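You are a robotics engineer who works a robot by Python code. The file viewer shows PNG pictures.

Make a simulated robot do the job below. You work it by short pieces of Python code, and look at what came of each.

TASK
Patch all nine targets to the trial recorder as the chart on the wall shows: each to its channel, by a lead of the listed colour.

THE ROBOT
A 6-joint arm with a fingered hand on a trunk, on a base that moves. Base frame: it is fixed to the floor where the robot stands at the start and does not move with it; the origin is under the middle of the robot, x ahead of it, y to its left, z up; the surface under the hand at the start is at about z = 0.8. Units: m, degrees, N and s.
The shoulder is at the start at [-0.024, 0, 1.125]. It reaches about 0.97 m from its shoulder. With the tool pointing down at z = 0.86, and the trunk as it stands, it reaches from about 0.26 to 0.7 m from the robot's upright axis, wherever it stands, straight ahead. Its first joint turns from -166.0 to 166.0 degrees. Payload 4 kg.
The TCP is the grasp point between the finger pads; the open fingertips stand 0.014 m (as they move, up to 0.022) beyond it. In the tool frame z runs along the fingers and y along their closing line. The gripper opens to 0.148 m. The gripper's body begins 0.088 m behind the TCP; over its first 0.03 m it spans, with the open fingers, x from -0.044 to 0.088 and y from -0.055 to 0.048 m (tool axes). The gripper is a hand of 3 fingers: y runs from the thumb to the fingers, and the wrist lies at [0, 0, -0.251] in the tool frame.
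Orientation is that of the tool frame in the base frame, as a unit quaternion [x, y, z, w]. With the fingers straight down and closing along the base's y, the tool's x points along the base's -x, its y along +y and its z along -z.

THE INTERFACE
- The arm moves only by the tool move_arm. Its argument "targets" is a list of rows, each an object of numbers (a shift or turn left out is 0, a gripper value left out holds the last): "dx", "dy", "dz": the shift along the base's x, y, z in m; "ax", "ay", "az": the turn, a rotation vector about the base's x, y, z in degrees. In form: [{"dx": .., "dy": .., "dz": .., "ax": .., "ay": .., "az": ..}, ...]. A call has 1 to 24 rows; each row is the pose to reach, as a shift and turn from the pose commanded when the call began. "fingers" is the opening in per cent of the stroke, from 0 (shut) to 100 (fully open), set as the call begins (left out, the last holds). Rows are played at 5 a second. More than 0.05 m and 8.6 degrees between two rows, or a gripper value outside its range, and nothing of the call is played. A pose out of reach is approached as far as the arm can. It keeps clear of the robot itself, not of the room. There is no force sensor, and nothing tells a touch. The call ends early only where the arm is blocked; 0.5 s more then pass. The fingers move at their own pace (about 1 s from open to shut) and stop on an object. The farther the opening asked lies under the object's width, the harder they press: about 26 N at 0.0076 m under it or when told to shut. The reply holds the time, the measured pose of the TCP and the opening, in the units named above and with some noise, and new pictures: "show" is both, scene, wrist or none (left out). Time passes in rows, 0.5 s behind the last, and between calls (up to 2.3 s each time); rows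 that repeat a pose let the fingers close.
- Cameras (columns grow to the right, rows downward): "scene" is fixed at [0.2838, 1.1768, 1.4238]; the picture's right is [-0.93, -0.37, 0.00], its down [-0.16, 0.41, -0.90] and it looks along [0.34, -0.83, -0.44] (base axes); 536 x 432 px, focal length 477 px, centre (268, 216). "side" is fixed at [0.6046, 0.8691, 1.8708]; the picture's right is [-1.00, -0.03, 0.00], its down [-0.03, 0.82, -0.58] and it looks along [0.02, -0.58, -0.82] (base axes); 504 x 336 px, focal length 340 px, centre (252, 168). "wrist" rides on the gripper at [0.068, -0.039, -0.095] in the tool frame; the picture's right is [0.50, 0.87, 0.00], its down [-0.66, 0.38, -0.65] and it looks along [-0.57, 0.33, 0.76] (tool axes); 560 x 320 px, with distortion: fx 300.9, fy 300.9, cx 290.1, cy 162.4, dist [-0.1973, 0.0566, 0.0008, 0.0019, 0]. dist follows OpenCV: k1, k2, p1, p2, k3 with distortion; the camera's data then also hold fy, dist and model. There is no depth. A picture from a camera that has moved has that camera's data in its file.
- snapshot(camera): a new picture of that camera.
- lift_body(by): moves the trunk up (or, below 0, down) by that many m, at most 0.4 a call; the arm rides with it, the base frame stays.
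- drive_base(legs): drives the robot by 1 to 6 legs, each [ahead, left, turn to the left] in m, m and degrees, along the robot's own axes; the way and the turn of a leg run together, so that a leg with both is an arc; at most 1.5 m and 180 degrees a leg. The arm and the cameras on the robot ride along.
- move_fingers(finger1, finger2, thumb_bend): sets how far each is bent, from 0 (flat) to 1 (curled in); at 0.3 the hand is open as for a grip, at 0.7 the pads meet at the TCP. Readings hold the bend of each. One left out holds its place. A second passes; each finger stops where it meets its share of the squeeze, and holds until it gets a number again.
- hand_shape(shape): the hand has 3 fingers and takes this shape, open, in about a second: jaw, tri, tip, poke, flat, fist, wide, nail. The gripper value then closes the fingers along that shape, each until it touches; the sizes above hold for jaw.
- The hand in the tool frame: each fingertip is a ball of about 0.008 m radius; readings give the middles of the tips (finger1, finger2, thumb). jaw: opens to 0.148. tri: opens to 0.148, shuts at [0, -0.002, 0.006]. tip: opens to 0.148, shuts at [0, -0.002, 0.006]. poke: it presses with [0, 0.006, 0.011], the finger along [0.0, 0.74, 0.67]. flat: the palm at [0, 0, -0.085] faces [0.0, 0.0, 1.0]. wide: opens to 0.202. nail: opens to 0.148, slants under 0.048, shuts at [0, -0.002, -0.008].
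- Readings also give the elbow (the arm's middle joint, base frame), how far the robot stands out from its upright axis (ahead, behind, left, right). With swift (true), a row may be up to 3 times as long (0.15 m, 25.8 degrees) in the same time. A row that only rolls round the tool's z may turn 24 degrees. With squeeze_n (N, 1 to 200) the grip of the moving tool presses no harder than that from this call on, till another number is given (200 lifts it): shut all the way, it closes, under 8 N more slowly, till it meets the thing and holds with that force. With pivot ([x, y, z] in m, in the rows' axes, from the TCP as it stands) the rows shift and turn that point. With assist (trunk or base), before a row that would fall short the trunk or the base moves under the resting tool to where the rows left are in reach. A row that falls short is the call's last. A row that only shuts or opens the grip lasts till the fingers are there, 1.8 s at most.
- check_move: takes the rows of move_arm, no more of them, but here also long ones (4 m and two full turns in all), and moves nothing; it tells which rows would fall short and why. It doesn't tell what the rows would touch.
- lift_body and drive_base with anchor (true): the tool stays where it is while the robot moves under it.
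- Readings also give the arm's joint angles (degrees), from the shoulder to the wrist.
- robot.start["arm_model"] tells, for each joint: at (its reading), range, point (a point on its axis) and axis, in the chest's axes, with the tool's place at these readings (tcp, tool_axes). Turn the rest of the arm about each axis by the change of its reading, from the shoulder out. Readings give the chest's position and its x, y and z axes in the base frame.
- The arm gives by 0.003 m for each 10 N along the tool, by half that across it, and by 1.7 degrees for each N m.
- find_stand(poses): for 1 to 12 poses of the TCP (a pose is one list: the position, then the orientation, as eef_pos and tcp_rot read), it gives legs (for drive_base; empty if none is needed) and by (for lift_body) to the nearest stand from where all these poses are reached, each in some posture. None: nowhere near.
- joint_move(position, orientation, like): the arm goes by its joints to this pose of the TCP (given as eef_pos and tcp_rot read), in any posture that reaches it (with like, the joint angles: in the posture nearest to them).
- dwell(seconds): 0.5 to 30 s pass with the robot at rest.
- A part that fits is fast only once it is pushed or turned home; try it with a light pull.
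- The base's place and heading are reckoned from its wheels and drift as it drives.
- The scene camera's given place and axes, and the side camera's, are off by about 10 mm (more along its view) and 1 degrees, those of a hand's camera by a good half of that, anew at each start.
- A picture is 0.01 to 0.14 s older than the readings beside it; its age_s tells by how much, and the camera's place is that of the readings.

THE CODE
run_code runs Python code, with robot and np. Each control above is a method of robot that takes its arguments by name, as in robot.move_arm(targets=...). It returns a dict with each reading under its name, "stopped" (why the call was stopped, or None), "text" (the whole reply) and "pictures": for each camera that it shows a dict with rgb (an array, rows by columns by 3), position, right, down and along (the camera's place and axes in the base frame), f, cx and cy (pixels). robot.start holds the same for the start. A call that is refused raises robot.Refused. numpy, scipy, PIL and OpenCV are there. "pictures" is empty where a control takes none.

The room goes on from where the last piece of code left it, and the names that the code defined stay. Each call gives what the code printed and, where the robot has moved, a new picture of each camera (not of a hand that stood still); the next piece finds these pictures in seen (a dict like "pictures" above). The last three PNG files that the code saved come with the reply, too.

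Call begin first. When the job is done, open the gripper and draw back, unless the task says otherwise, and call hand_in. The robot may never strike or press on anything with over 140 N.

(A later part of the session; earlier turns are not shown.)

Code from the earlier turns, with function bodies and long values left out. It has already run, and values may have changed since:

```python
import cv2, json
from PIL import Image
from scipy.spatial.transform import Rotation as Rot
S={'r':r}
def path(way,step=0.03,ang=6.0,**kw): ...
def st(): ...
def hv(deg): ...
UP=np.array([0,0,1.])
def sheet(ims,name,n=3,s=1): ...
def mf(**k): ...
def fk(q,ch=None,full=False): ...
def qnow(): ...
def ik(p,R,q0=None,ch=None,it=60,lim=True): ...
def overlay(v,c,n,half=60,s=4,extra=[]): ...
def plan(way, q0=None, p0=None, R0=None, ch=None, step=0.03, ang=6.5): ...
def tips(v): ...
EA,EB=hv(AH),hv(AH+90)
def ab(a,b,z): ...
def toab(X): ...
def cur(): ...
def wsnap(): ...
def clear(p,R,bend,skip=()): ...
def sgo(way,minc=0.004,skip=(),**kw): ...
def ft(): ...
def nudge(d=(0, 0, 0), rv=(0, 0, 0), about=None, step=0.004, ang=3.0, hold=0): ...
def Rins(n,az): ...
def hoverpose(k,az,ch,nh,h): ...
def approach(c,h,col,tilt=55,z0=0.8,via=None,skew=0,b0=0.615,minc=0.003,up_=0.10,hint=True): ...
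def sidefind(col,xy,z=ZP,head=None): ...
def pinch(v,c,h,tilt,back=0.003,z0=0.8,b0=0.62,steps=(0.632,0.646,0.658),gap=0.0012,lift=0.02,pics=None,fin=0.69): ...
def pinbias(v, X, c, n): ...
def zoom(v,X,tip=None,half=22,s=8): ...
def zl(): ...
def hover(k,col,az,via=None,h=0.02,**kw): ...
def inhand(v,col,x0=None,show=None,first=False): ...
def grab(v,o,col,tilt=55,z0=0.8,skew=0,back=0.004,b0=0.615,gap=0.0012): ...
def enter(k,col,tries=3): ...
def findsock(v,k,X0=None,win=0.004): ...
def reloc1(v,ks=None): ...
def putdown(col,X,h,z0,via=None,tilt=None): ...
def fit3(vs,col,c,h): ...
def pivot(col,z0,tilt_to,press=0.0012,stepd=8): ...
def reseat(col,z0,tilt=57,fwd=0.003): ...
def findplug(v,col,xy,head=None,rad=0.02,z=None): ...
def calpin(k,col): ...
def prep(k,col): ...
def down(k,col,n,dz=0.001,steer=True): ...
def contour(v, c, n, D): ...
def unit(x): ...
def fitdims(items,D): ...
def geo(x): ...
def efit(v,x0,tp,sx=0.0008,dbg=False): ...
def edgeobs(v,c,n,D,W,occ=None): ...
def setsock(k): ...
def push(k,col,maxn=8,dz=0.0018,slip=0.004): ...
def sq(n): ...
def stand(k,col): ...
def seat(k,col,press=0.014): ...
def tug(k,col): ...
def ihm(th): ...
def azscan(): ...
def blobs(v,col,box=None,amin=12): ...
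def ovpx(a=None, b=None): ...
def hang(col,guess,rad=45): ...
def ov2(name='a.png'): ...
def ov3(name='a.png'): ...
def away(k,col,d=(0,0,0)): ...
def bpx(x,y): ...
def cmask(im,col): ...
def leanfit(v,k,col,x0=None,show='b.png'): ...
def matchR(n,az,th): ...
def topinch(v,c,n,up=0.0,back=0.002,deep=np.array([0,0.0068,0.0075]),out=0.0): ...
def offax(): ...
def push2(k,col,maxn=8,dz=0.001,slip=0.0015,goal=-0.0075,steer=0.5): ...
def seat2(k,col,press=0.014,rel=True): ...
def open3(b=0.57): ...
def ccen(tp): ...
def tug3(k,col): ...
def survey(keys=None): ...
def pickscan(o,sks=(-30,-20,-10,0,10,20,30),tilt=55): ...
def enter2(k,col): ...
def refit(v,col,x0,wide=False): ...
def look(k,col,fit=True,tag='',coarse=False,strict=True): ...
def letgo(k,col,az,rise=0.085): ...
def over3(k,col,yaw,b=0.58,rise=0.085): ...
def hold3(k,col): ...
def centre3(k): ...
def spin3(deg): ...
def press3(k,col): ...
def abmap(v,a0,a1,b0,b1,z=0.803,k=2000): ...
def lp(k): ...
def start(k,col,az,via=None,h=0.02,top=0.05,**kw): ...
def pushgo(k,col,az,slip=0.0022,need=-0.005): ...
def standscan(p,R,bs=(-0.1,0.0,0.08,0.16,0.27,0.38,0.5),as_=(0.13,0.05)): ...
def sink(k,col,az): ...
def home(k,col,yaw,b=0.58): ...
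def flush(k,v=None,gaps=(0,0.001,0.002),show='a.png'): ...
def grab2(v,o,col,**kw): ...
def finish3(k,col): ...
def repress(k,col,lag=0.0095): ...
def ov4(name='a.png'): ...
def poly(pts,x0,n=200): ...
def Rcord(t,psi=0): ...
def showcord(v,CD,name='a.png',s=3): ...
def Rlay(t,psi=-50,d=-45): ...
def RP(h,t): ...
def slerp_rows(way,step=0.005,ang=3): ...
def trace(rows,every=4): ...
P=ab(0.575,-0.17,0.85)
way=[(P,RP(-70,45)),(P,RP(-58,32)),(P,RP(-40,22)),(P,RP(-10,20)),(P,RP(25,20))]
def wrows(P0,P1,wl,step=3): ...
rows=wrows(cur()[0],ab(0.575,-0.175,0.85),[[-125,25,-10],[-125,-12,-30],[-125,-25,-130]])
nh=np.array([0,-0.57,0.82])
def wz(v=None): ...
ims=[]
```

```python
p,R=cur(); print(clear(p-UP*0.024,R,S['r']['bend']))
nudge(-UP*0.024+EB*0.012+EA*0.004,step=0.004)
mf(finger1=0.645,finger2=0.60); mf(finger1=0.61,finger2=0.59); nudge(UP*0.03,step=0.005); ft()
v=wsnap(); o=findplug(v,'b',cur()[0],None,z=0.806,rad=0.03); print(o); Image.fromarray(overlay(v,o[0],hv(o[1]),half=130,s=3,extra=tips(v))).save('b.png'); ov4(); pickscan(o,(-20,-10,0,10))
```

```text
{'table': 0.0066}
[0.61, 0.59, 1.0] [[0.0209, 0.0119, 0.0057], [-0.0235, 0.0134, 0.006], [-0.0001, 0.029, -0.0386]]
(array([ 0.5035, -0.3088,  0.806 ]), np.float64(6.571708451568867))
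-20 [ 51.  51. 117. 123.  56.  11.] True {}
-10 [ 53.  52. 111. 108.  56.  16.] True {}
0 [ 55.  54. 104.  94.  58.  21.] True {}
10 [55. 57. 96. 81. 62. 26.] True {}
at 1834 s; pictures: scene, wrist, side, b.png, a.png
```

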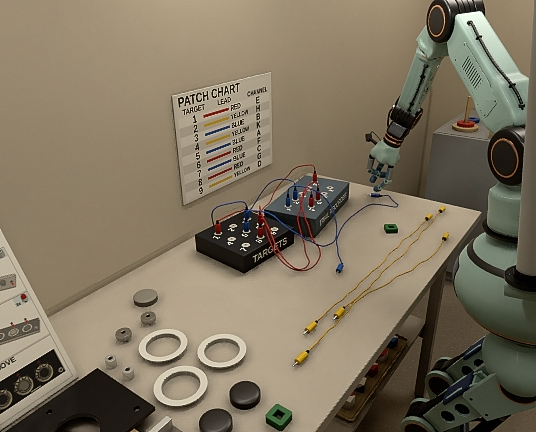

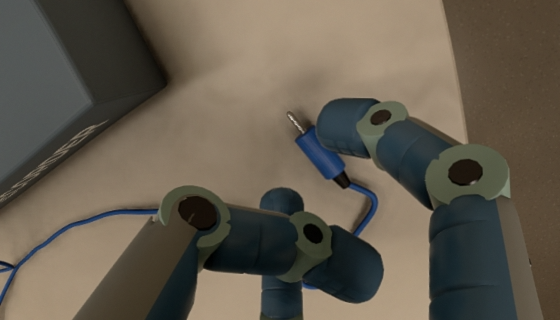

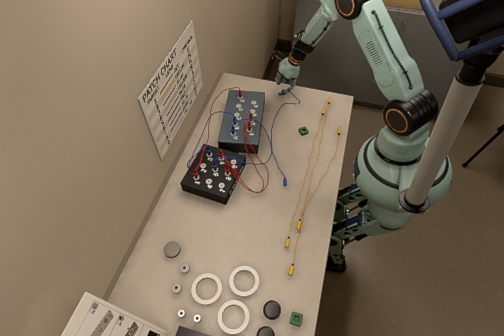

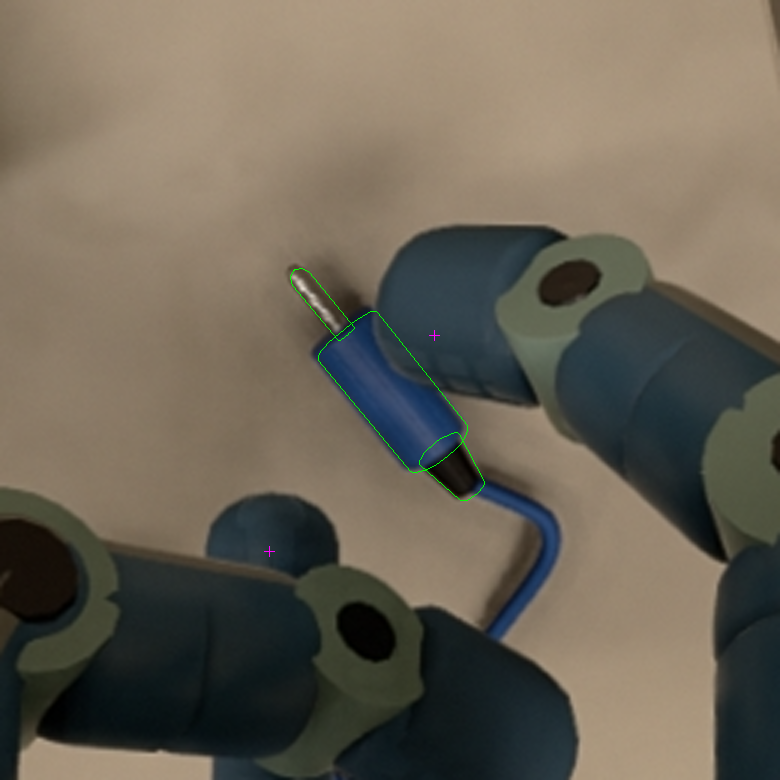

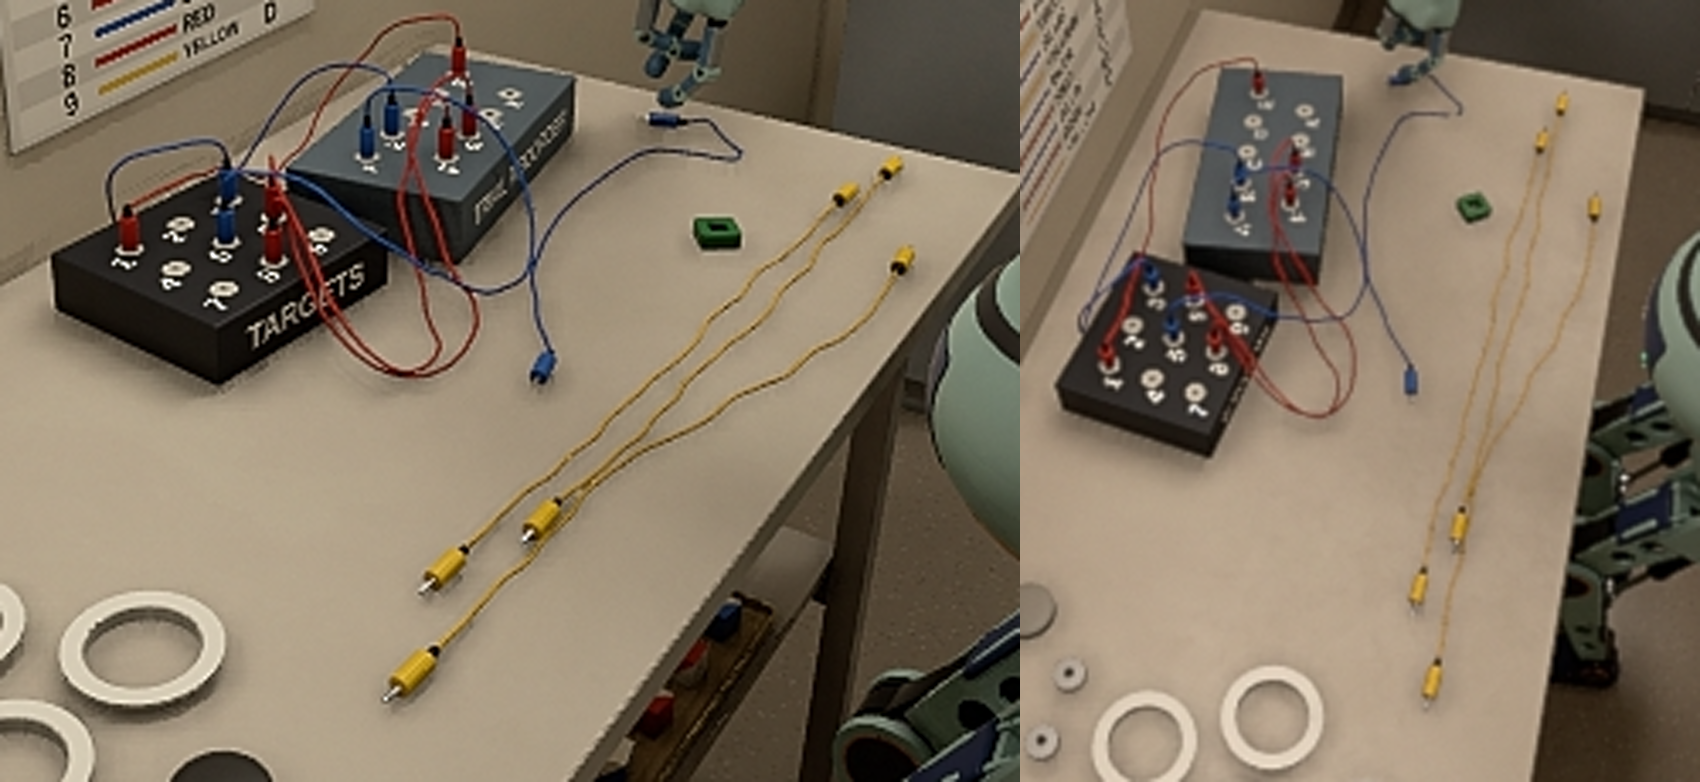

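```python
p,R=cur(); path([(p+UP*0.16,R)],step=0.02); st()
v,o=approach(o[0],o[1],'b',skew=0,up_=0.16); ov4()
```

```text
pos [0.5195, -0.306, 1.016] q [41.8, 21.6, 0.0, 101.8, -147.3, -40.1, -104.2] w 0.0369 [0.61, 0.59, 1.0] [[0.0209, 0.0119, 0.0057], [-0.0235, 0.0134, 0.006], [-0.0001, 0.029, -0.0386]] base [0.1648, 0.1093, -14.6] t 1836.5
plan: falls short at [ 0.5073 -0.3072  1.0006] [  30.2642   22.3329  101.3711  164.      -37.1245 -164.5833] 0.0076
plan: falls short at [ 0.5073 -0.3072  1.0006] [  30.2642   22.3329  101.3711  164.      -37.1245 -164.5833] 0.0076
Traceback (most recent call last):
  File "code265", line 2, in <module>
    v,o=approach(o[0],o[1],'b',skew=0,up_=0.16); ov4()
        ~~~~~~~~^^^^^^^^^^^^^^^^^^^^^^^^^^^^^^^
  File "code60", line 5, in approach
    sgo((via or [])+[(p+UP*up_,R),(p,R)],step=0.03,minc=minc); st()
    ~~~^^^^^^^^^^^^^^^^^^^^^^^^^^^^^^^^^^^^^^^^^^^^^^^^^^^^^^
  File "code31", line 17, in sgo
    return jgo(way,**kw)
  File "code15", line 36, in jgo
    if not ok and not force: raise RuntimeError('bad plan')
                             ^^^^^^^^^^^^^^^^^^^^^^^^^^^^^^
RuntimeError: bad plan
at 1837 s; pictures: scene, wrist, side
```

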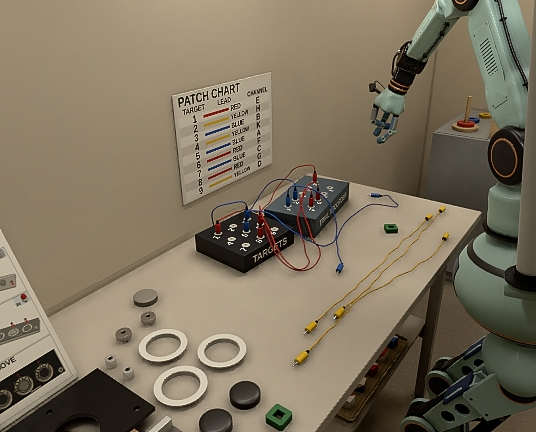

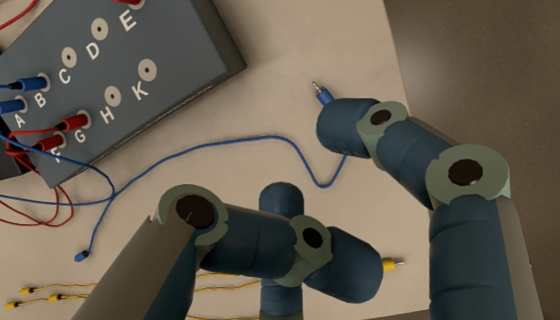

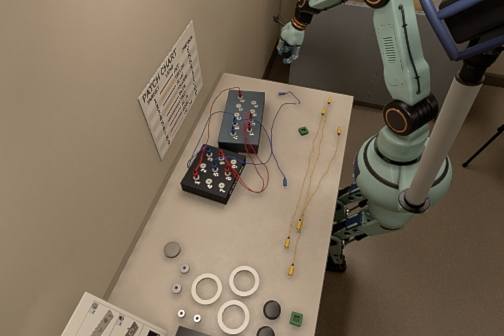

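```python
p,R=cur(); rows=wrows(p,ab(0.56,-0.15,1.03),[[-125,-15,-90],[-125,25,-60],[-30,35,0],[60,50,35]],step=5)
print(trace(rows,10),min(min(list(clear(p_,R_,S['r']['bend']).values())+[1]) for p_,R_ in rows),max(np.degrees(Rot.from_matrix(rows[i+1][1]@rows[i][1].T).magnitude()) for i in range(len(rows)-1)))
path(rows,step=0.049,ang=8.5); st()
v,o=approach(o[0],o[1],'b',skew=0,up_=0.14); ov4()
```

```text
0 [  42.   20.  105. -144.  -36. -102.] 0.0
10 [  29.   10.  127. -125.   10.  -71.] 0.0
20 [ 20.  13. 124. -90.  29. -38.] 0.0
30 [ 24.  16. 111. -40.  34.  -6.] 0.0
40 [ 36.  18. 102.  10.  42.  16.] 0.0
50 [ 51.  21. 108.  60.  50.  35.] 0.0
9.076803002954652e-06 1 8.693164369523913
pos [0.5037, -0.2868, 1.0311] q [50.6, 21.1, 0.0, 108.7, 60.3, 49.9, 34.4] w 0.0367 [0.61, 0.61, 1.0] [[0.0209, 0.0119, 0.0057], [-0.0209, 0.0118, 0.0066], [0.0005, 0.0282, -0.0384]] base [0.1648, 0.1093, -14.6] t 1850.1
pos [0.5013, -0.3115, 0.8309] q [54.7, 53.4, 0.0, 104.8, 93.5, 58.6, 21.7] w 0.037 [0.61, 0.61, 1.0] [[0.0209, 0.0119, 0.0057], [-0.0209, 0.0118, 0.0066], [0.0002, 0.0292, -0.0382]] base [0.1648, 0.1093, -14.6] t 1853.7
plug (array([ 0.5059, -0.3081,  0.806 ]), np.float64(5.619139808320966)) {'table': -0.0021}
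at 1854 s; pictures: scene, wrist, side, b.png, a.png
```

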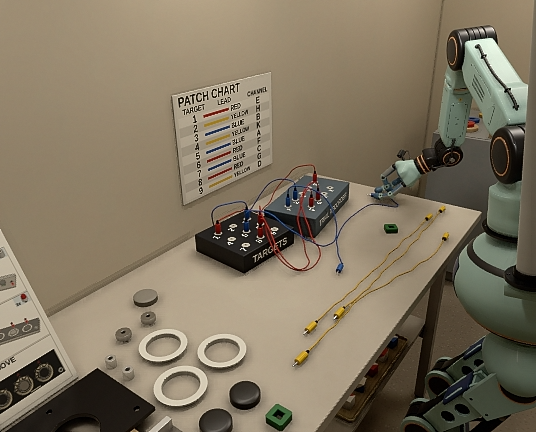

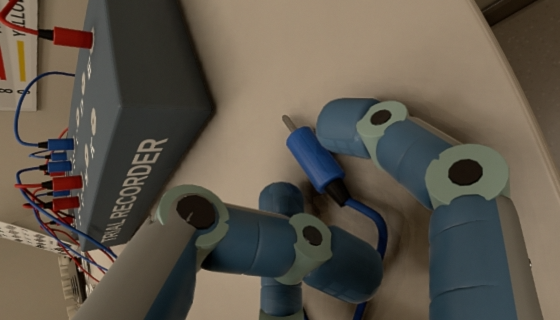

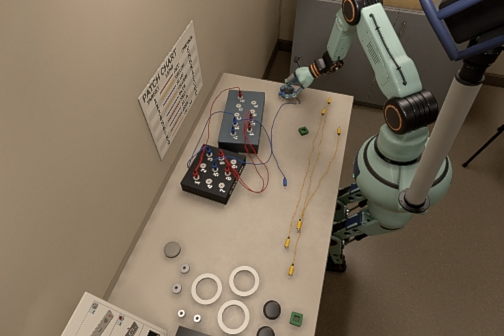

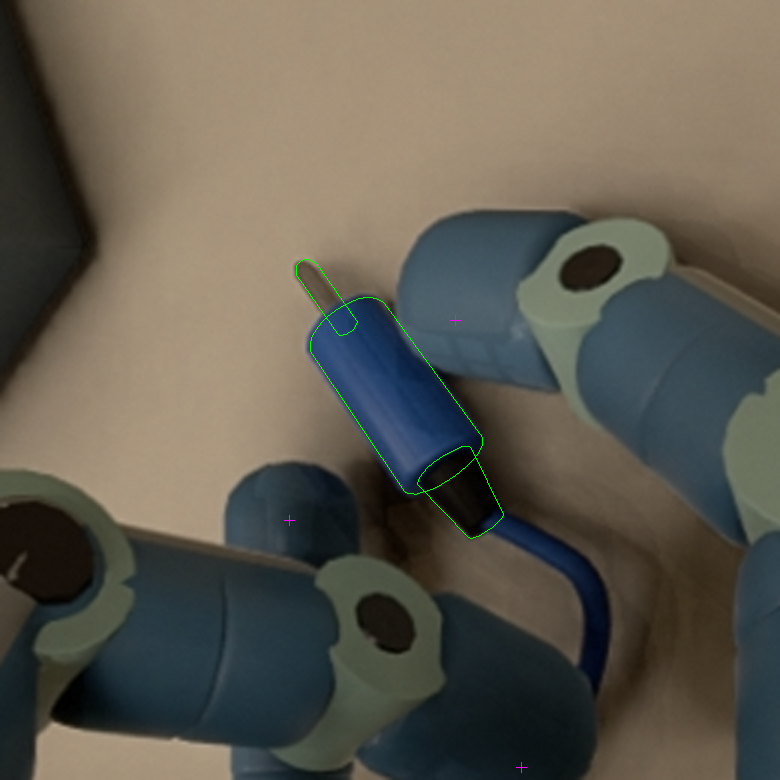

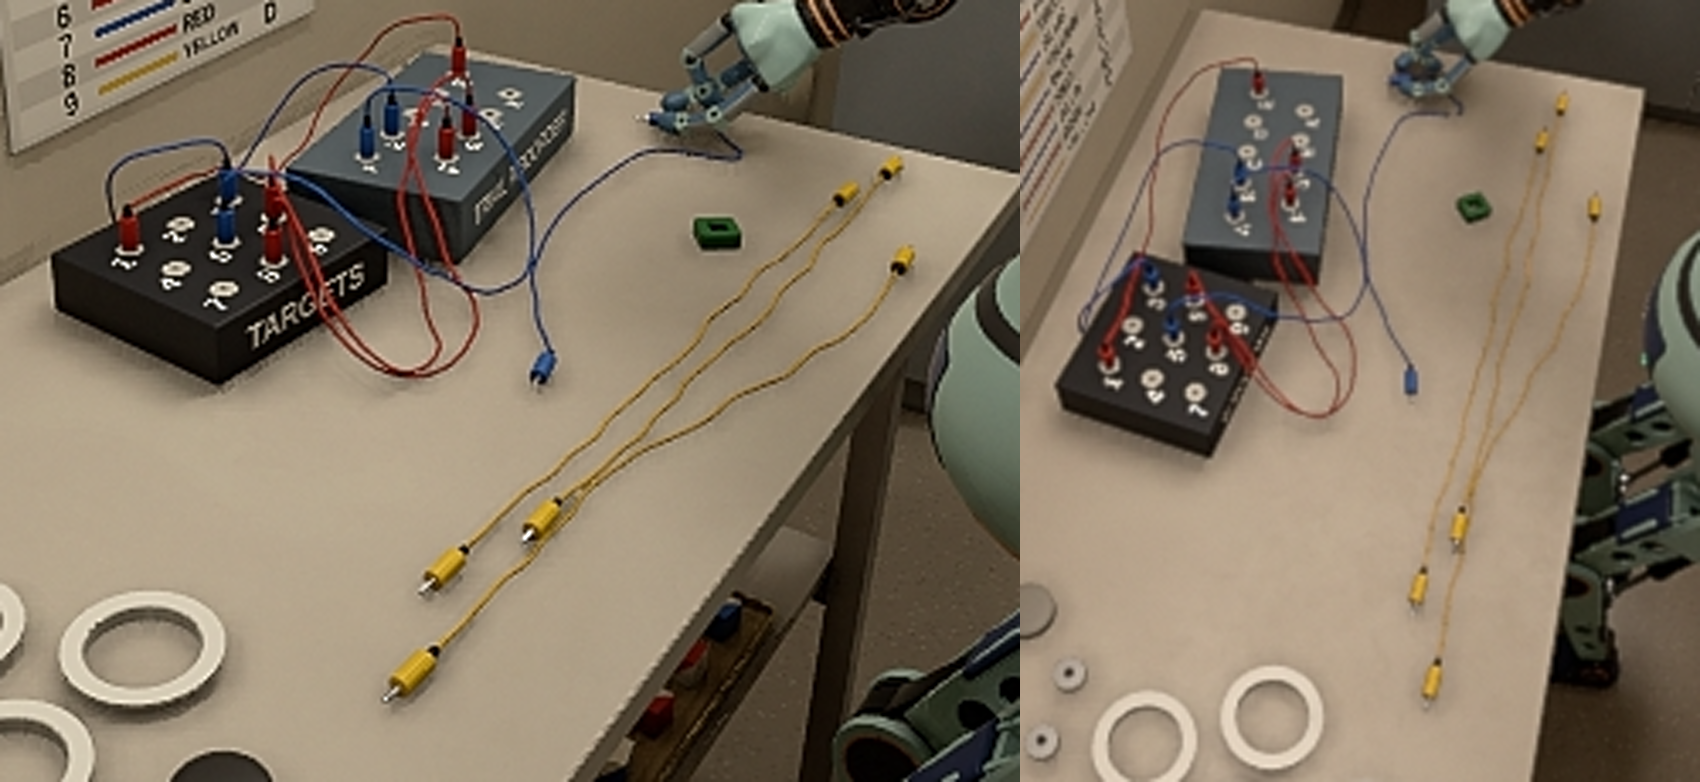

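```python
ok=grab2(v,o,'b',skew=0,back=0.002,gap=0.0); print(offax())
```

```text
[[ 20.9  11.9   5.7 -20.9  11.8   6.6]
 [ 18.5  10.4   5.6 -18.3   9.8   6.4]
 [ 16.9   8.5   6.5 -17.5   9.    5.7]
 [ 15.5   8.5   6.7 -14.9   7.9   6.2]
 [ 12.9   6.6   8.1 -13.7   5.8   7.8]
 [ 13.2   6.6   8.6 -12.9   6.8   8.8]]
in hand [-0.0003  0.0081  0.0138] [35.5  1.3] tips along -0.0033 off axis 0.0042 sep 0.0261
True [0.0014 0.0071 0.0116] [32.5896 -0.7936] {'sd': np.float64(0.0002948264514155903), 'n': 44, 'tot': 44}
(np.float64(1.9), np.float64(2.2), np.float64(26.1))
at 1862 s; pictures: scene, wrist, side, a.png, b.png
```

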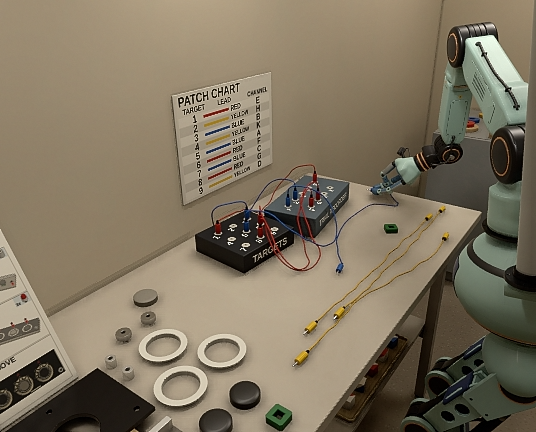

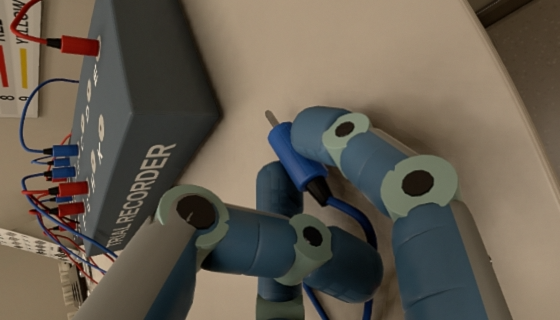

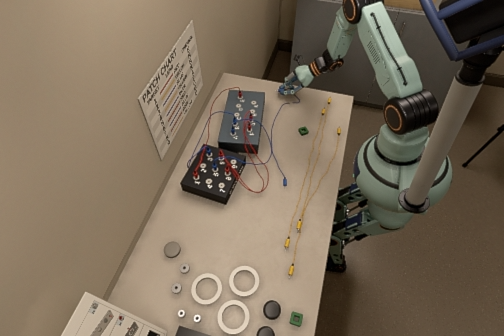

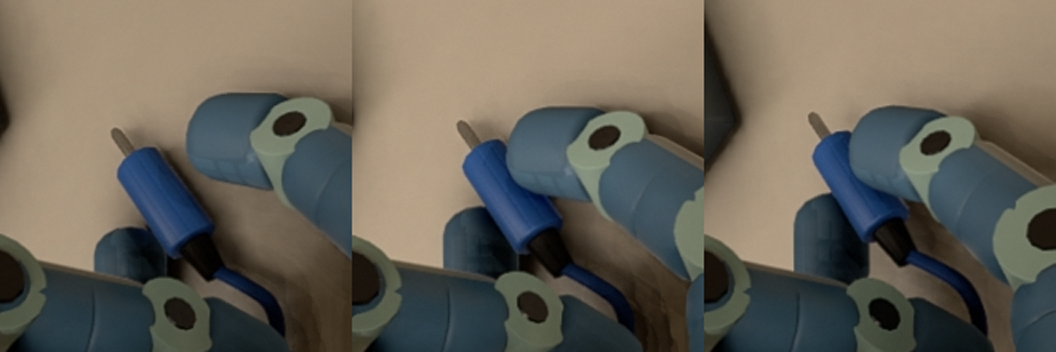

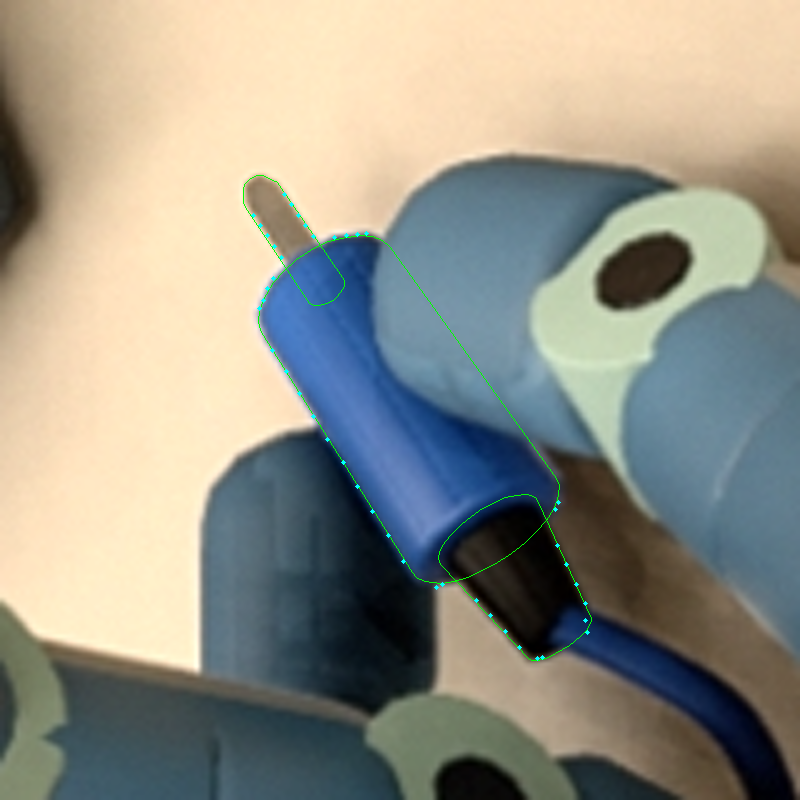

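```python
R=Rins(S['ih'][1],228); p0,R0=cur()
way=[(p0+UP*0.06-EA*0.01+EB*0.01,R0),(ab(0.54,-0.12,0.99),R0),(ab(0.54,-0.05,1.05),R)]
rows,ok,q=plan(way,step=0.015,ang=5); print(ok,q.round(0))
for p_,R_ in rows[::5]: print(toab(p_).round(3),(R_@S['ih'][1]).round(2))
sgo(way,step=0.015,ang=5); st(); ov4()
v=wsnap(); ih=refit(v,'b',S['ih'][2],wide=True); print(ih[0],ih[2][3:]*2,S['efit']); S['ih']=ih; print(offax())
```

```text
True [  42.   20.  103.   40.   67. -125.]
[ 0.562 -0.174  0.851] [ 0.99  0.11 -0.05]
[ 0.552 -0.159  0.912] [ 0.99  0.11 -0.05]
[ 0.542 -0.127  0.977] [ 0.99  0.11 -0.05]
[ 0.54  -0.113  0.996] [ 0.94  0.34 -0.09]
[ 0.54  -0.105  1.003] [ 0.8   0.58 -0.19]
[ 0.54  -0.097  1.01 ] [ 0.6   0.73 -0.33]
[ 0.54  -0.089  1.017] [ 0.38  0.77 -0.51]
[ 0.54  -0.081  1.023] [ 0.18  0.71 -0.68]
[ 0.54  -0.073  1.03 ] [ 0.03  0.57 -0.82]
[ 0.54  -0.065  1.037] [-0.05  0.37 -0.93]
[ 0.54  -0.057  1.044] [-0.05  0.15 -0.99]
pos [0.5094, -0.1863, 1.0497] q [42.3, 19.6, 0.0, 103.1, 39.8, 67.2, -124.3] w 0.0383 [0.65, 0.65, 1.0] [[0.0117, 0.0071, 0.0091], [-0.0129, 0.0068, 0.0088], [0.0003, 0.0291, -0.0384]] base [0.1648, 0.1093, -14.6] t 1874.2
[0.0007 0.008  0.013 ] [36.8638  1.2553] {'sd': np.float64(0.0003629328422115945), 'n': 43, 'tot': 43}
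(np.float64(3.3), np.float64(2.6), np.float64(24.6))
at 1874 s; pictures: scene, wrist, side, a.png
```

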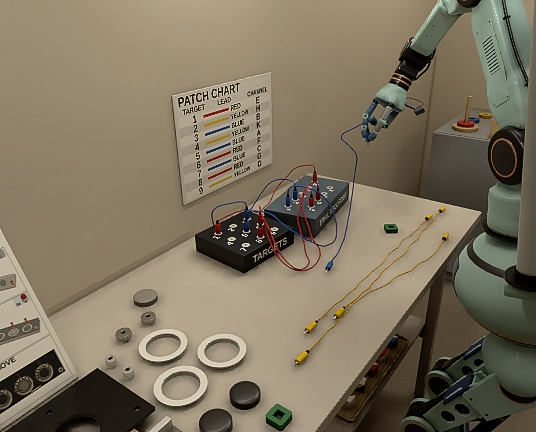

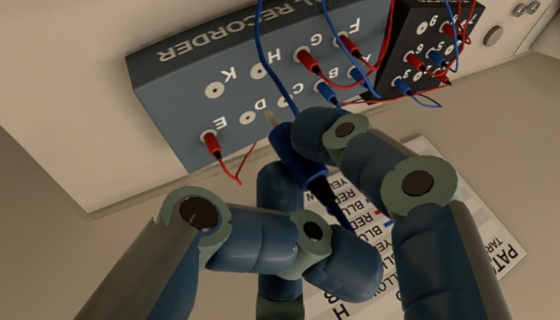

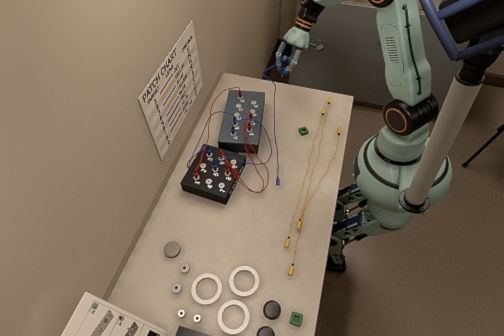

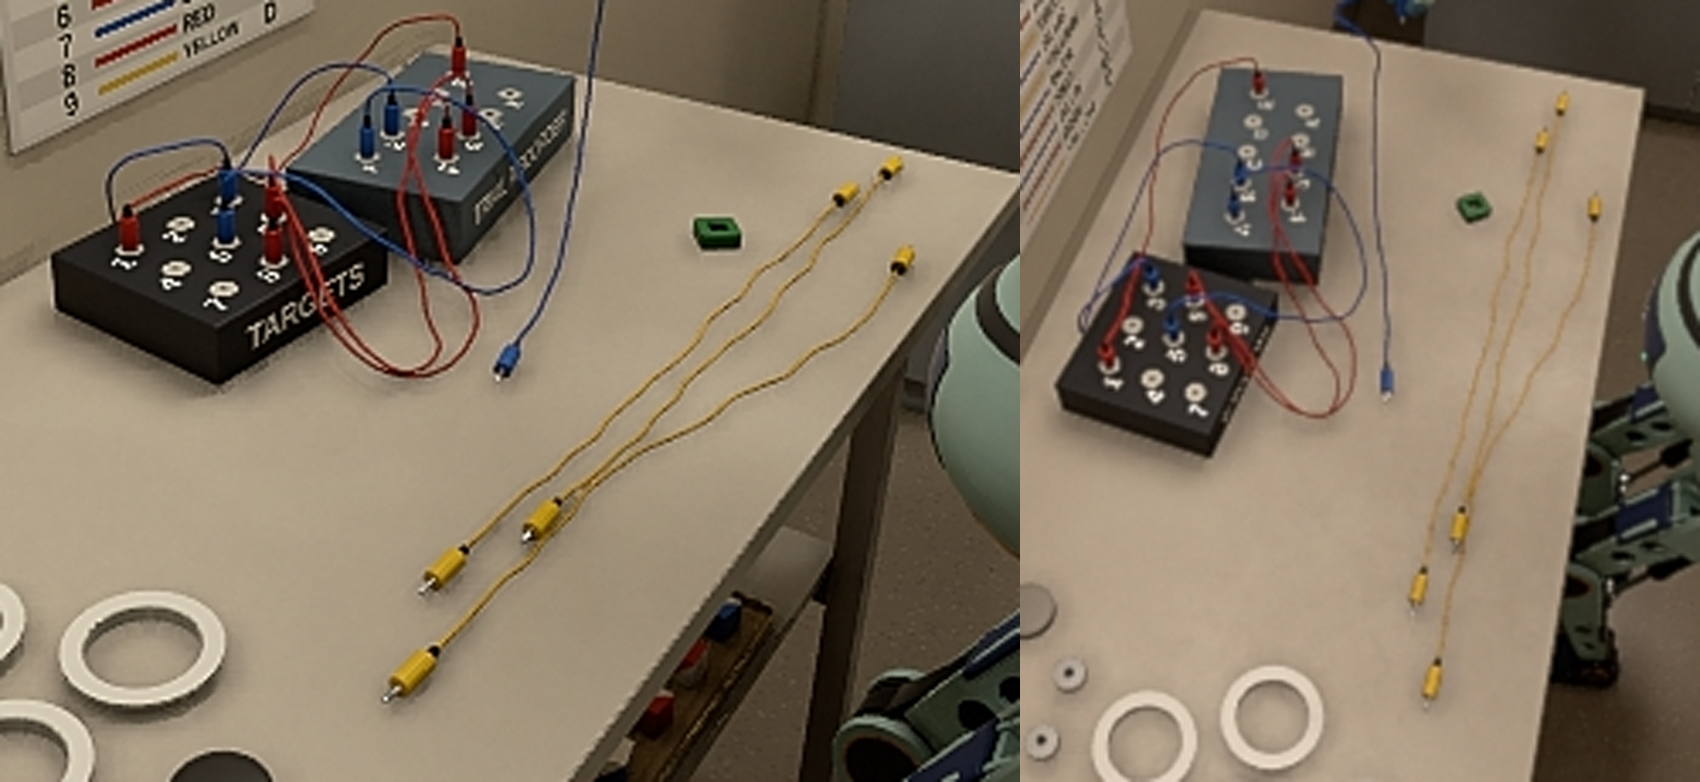

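```python
p,R=hoverpose('C',228,*S['ih'][:2],0.02)
sgo([(ab(0.62,0.05,1.07),R),(p+UP*0.13,R),(p+UP*0.04,R)],step=0.012); st(); ov4()
v=wsnap(); Image.fromarray(cv2.resize(np.clip(v['rgb']*1.4,0,255).astype(np.uint8),None,fx=2.5,fy=2.5,interpolation=cv2.INTER_CUBIC)).save('b.png')
```

```text
pos [0.6931, -0.1264, 0.9534] q [24.0, 38.3, 0.0, 87.4, 50.3, 56.9, -120.6] w 0.0384 [0.66, 0.66, 1.0] [[0.0117, 0.0071, 0.0091], [-0.0129, 0.0068, 0.0088], [0.0003, 0.0291, -0.0384]] base [0.1648, 0.1093, -14.6] t 1880.4
at 1880 s; pictures: scene, wrist, side, a.png, b.png
```

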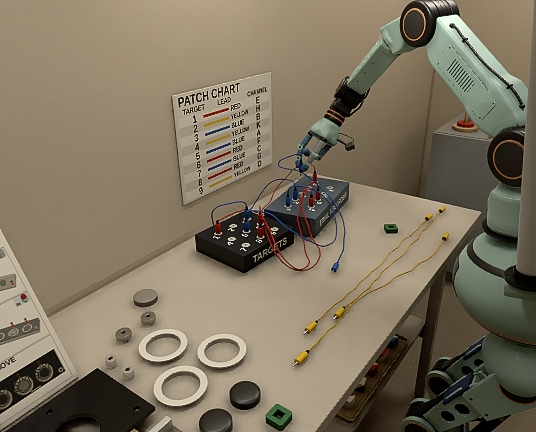

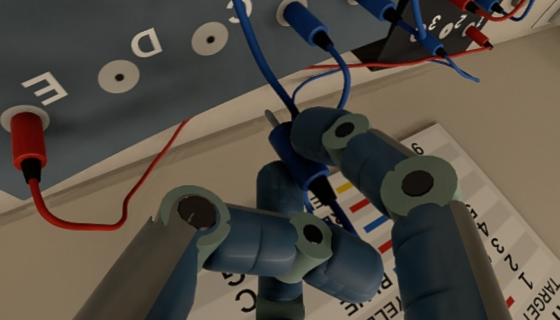

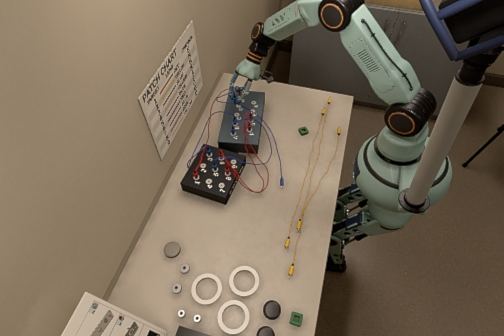

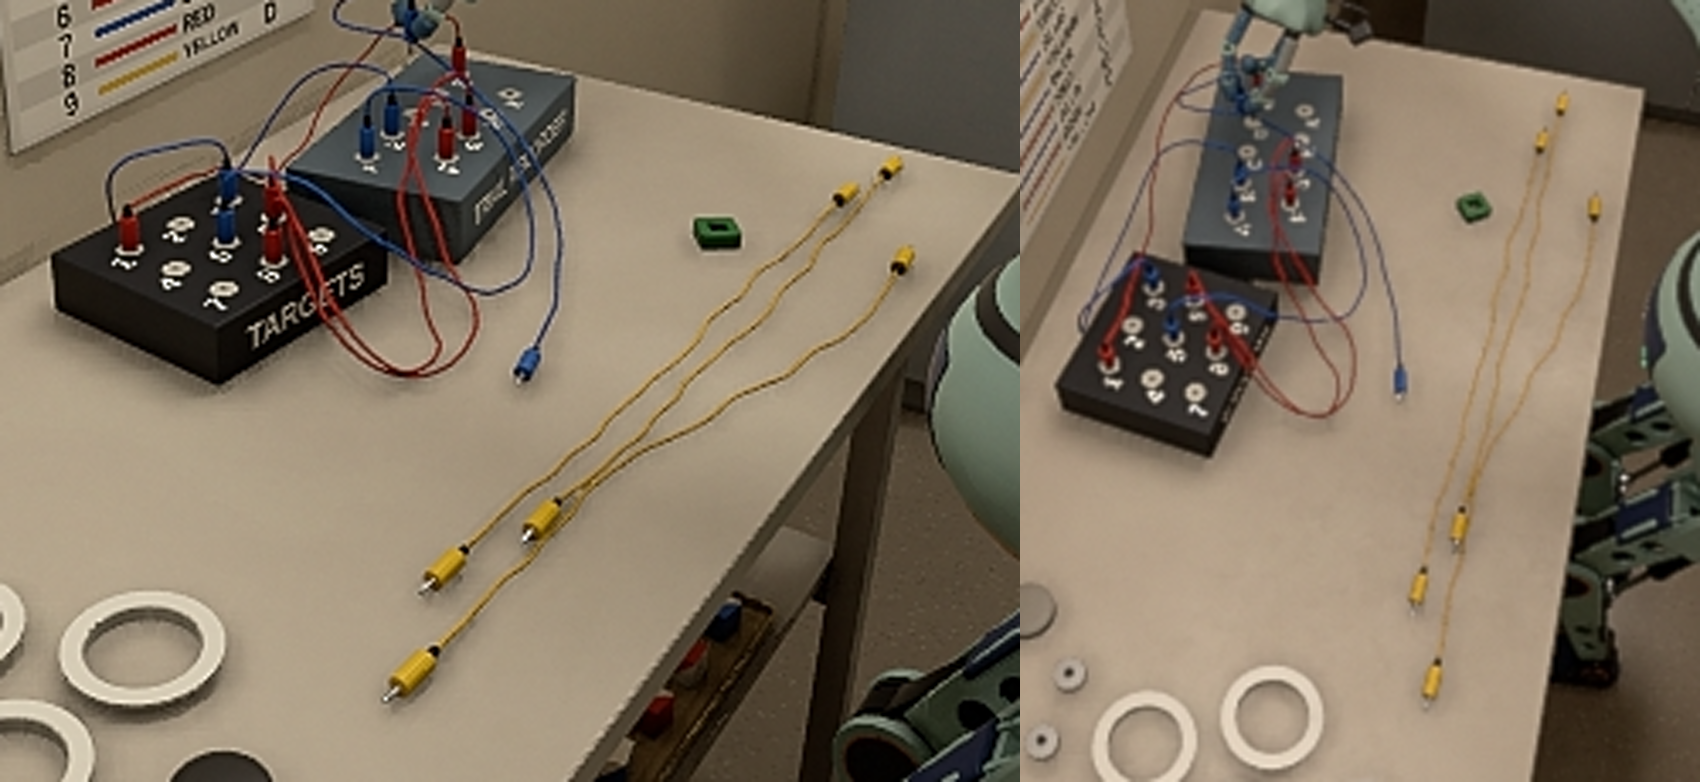

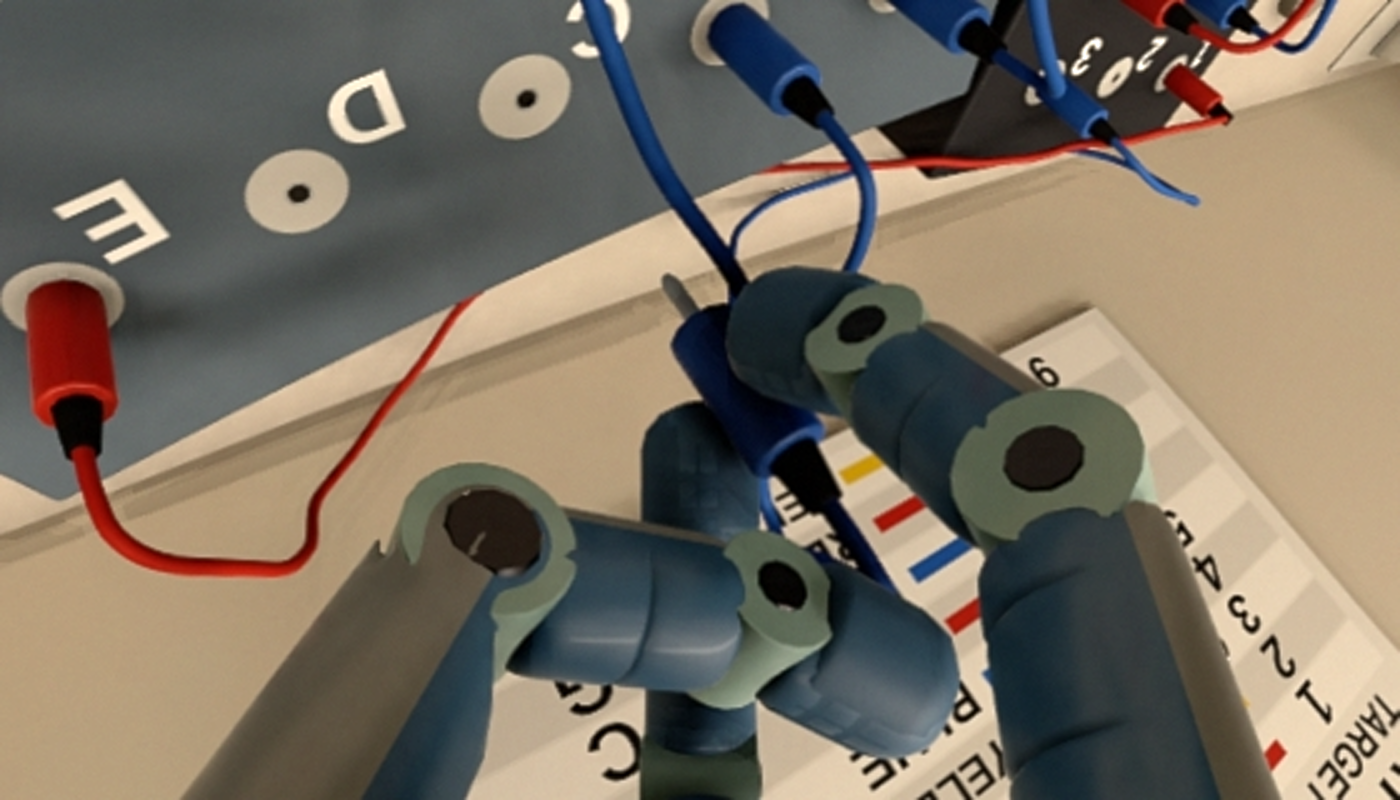

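```python
for az in (240,245,250,255,270,275,280,285): print(az,clear(*hoverpose('C',az,*S['ih'][:2],-0.009),S['r']['bend']))
p,R=hoverpose('C',248,*S['ih'][:2],0.02)
sgo([(p+UP*0.04+EB*0.012,R),(p+UP*0.015+EB*0.008,R),(p+UP*0.01,R)],step=0.006,ang=3); st(); ov3()
v=wsnap(); Image.fromarray(cv2.resize(np.clip(v['rgb']*1.4,0,255).astype(np.uint8),None,fx=2.5,fy=2.5,interpolation=cv2.INTER_CUBIC)).save('b.png')
```

```text
240 {'rbox': 0.0158, 'G': 0.0235}
245 {'rbox': 0.0158}
250 {'rbox': 0.0158, 'E': 0.0227}
255 {'rbox': 0.0158, 'E': 0.0192}
270 {'rbox': 0.0158, 'E': 0.0184}
275 {'rbox': 0.0158, 'E': 0.0215}
280 {'rbox': 0.0158}
285 {'rbox': 0.0158, 'E': 0.0228}
pos [0.6966, -0.1285, 0.9286] q [23.3, 48.3, 0.0, 71.5, 41.1, 70.6, -128.2] w 0.0383 [0.66, 0.66, 1.0] [[0.0117, 0.0071, 0.0091], [-0.0122, 0.0064, 0.0093], [0.0003, 0.0291, -0.0384]] base [0.1648, 0.1093, -14.6] t 1883.6
at 1884 s; pictures: scene, wrist, side, a.png, b.png
```

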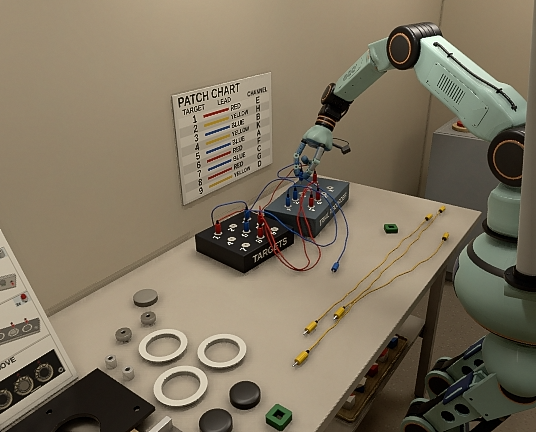

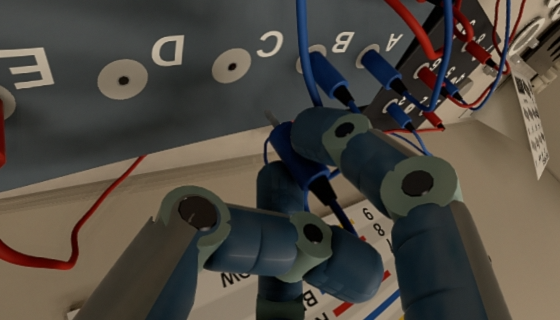

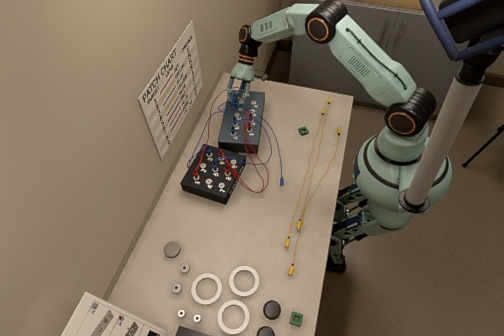

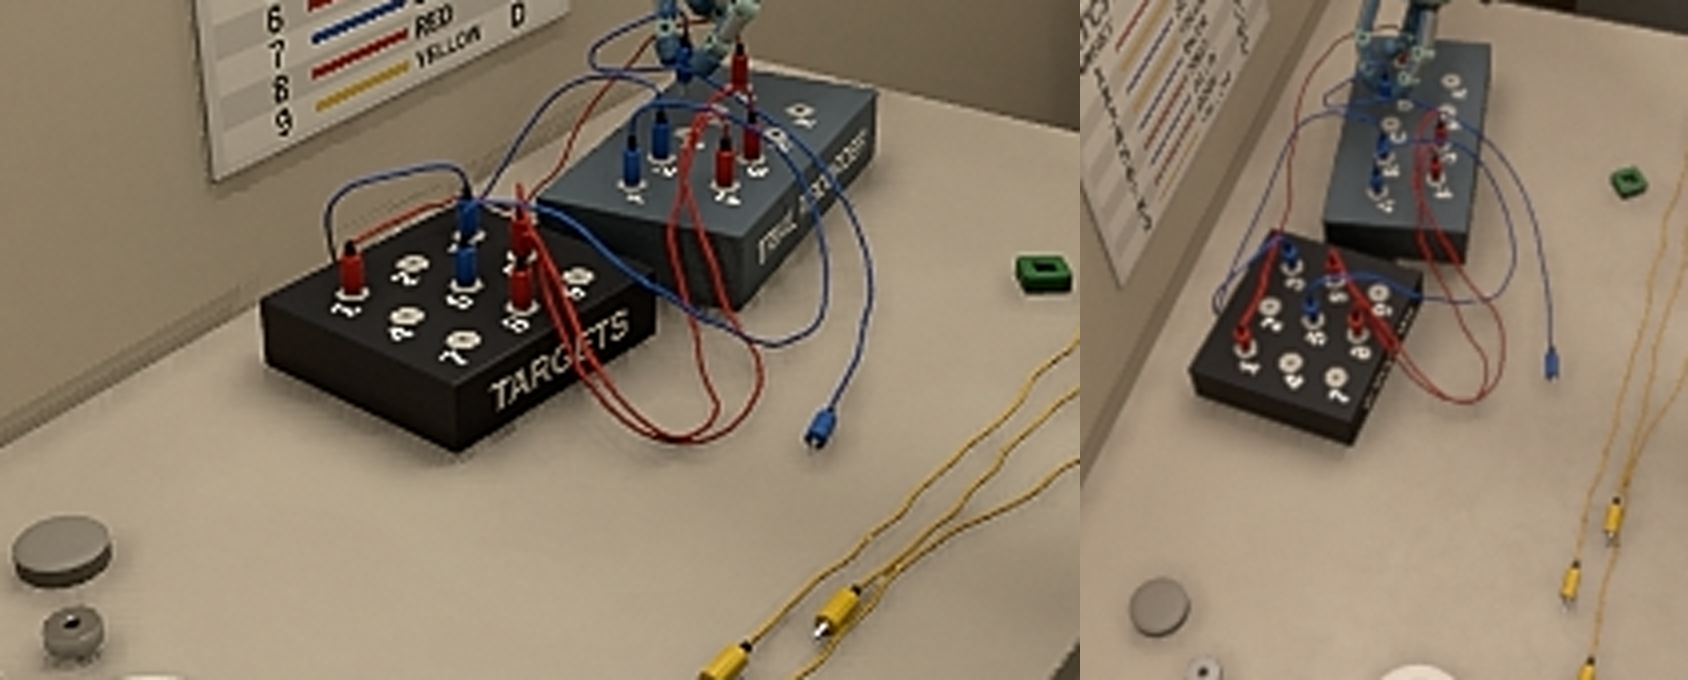

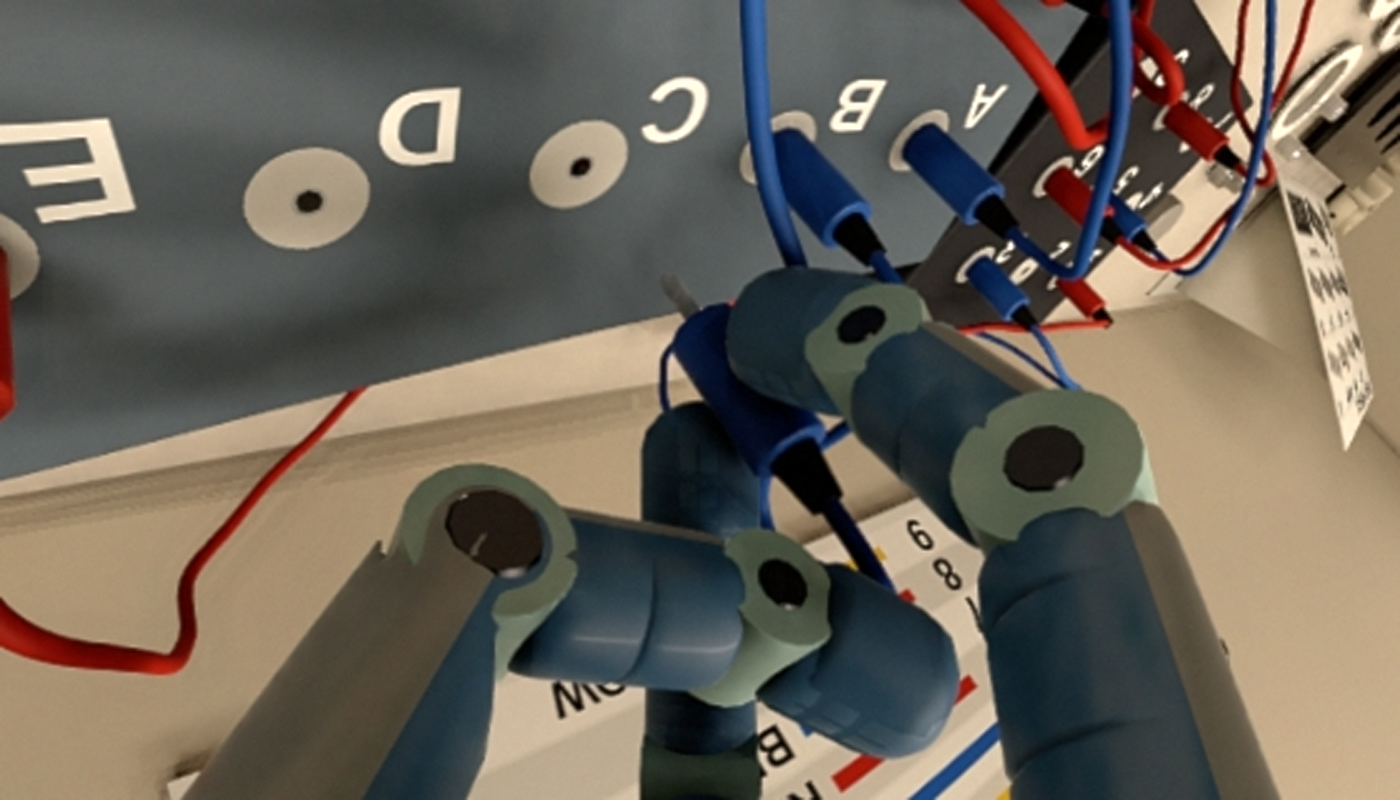

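```python
start('C','b',248,h=0.018,top=0)
enter2('C','b')
```

```text
insert clearance {'rbox': 0.0158, 'E': 0.0245}
pos [0.6971, -0.1302, 0.9143] q [23.3, 49.8, 0.0, 71.1, 41.3, 69.8, -129.0] w 0.0383 [0.66, 0.66, 1.0] [[0.0117, 0.0071, 0.0091], [-0.0122, 0.0064, 0.0093], [0.0003, 0.0291, -0.0384]] base [0.1649, 0.1093, -14.6] t 1884.2
reloc 2 [1.6 1.3 0. ]
hover far 2.2 side -0.7 h 16.7 | tilt [-1.2 -1.4] ih [ 1.   8.1 12.7] [38.6  1.9] 41 / 42 disc 72
(np.float64(3.3), np.float64(1.9), np.float64(23.9))
13mm far 2.4 side -0.2 h 12.9 | tilt [-0.4 -0.8] ih [ 0.7  8.2 13.2] [37.8  1.3] 40 / 43 disc 72
8mm far -0.7 side 0.8 h 8.0 | tilt [0.1 0.1] ih [ 0.9  8.2 13. ] [37.6  1.3] 41 / 42 disc 70
3mm far 1.0 side -0.3 h 2.0 | tilt [-0.1 -0.1] ih [ 0.8  8.2 13.1] [37.7  1.4] 41 / 41 disc 68
down far -0.3 side -0.2 h 1.3 | tilt [ 0.1 -0. ] ih [ 0.9  8.2 13. ] [37.6  1.2] 43 / 43 disc 68
down far 0.1 side -0.1 h 0.7 | tilt [0.1 0. ] ih [ 1.   8.1 12.9] [37.5  1.2] 42 / 42 disc 68
down far -0.4 side -0.2 h -0.1 | tilt [0.1 0.1] ih [ 1.   8.1 12.9] [37.5  1.2] 43 / 43 disc 68
down far -0.4 side -0.1 h -1.3 | tilt [0.1 0.1] ih [ 1.   8.1 12.9] [37.5  1.2] 43 / 43 disc 70
down far -0.2 side -0.1 h -2.2 | tilt [-0.3 -0. ] ih [ 1.   8.3 12.8] [37.7  1.6] 42 / 42 disc 70
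(np.float64(3.4), np.float64(2.0), np.float64(23.9))
at 1889 s; pictures: scene, wrist, side, b.png, a.png
```

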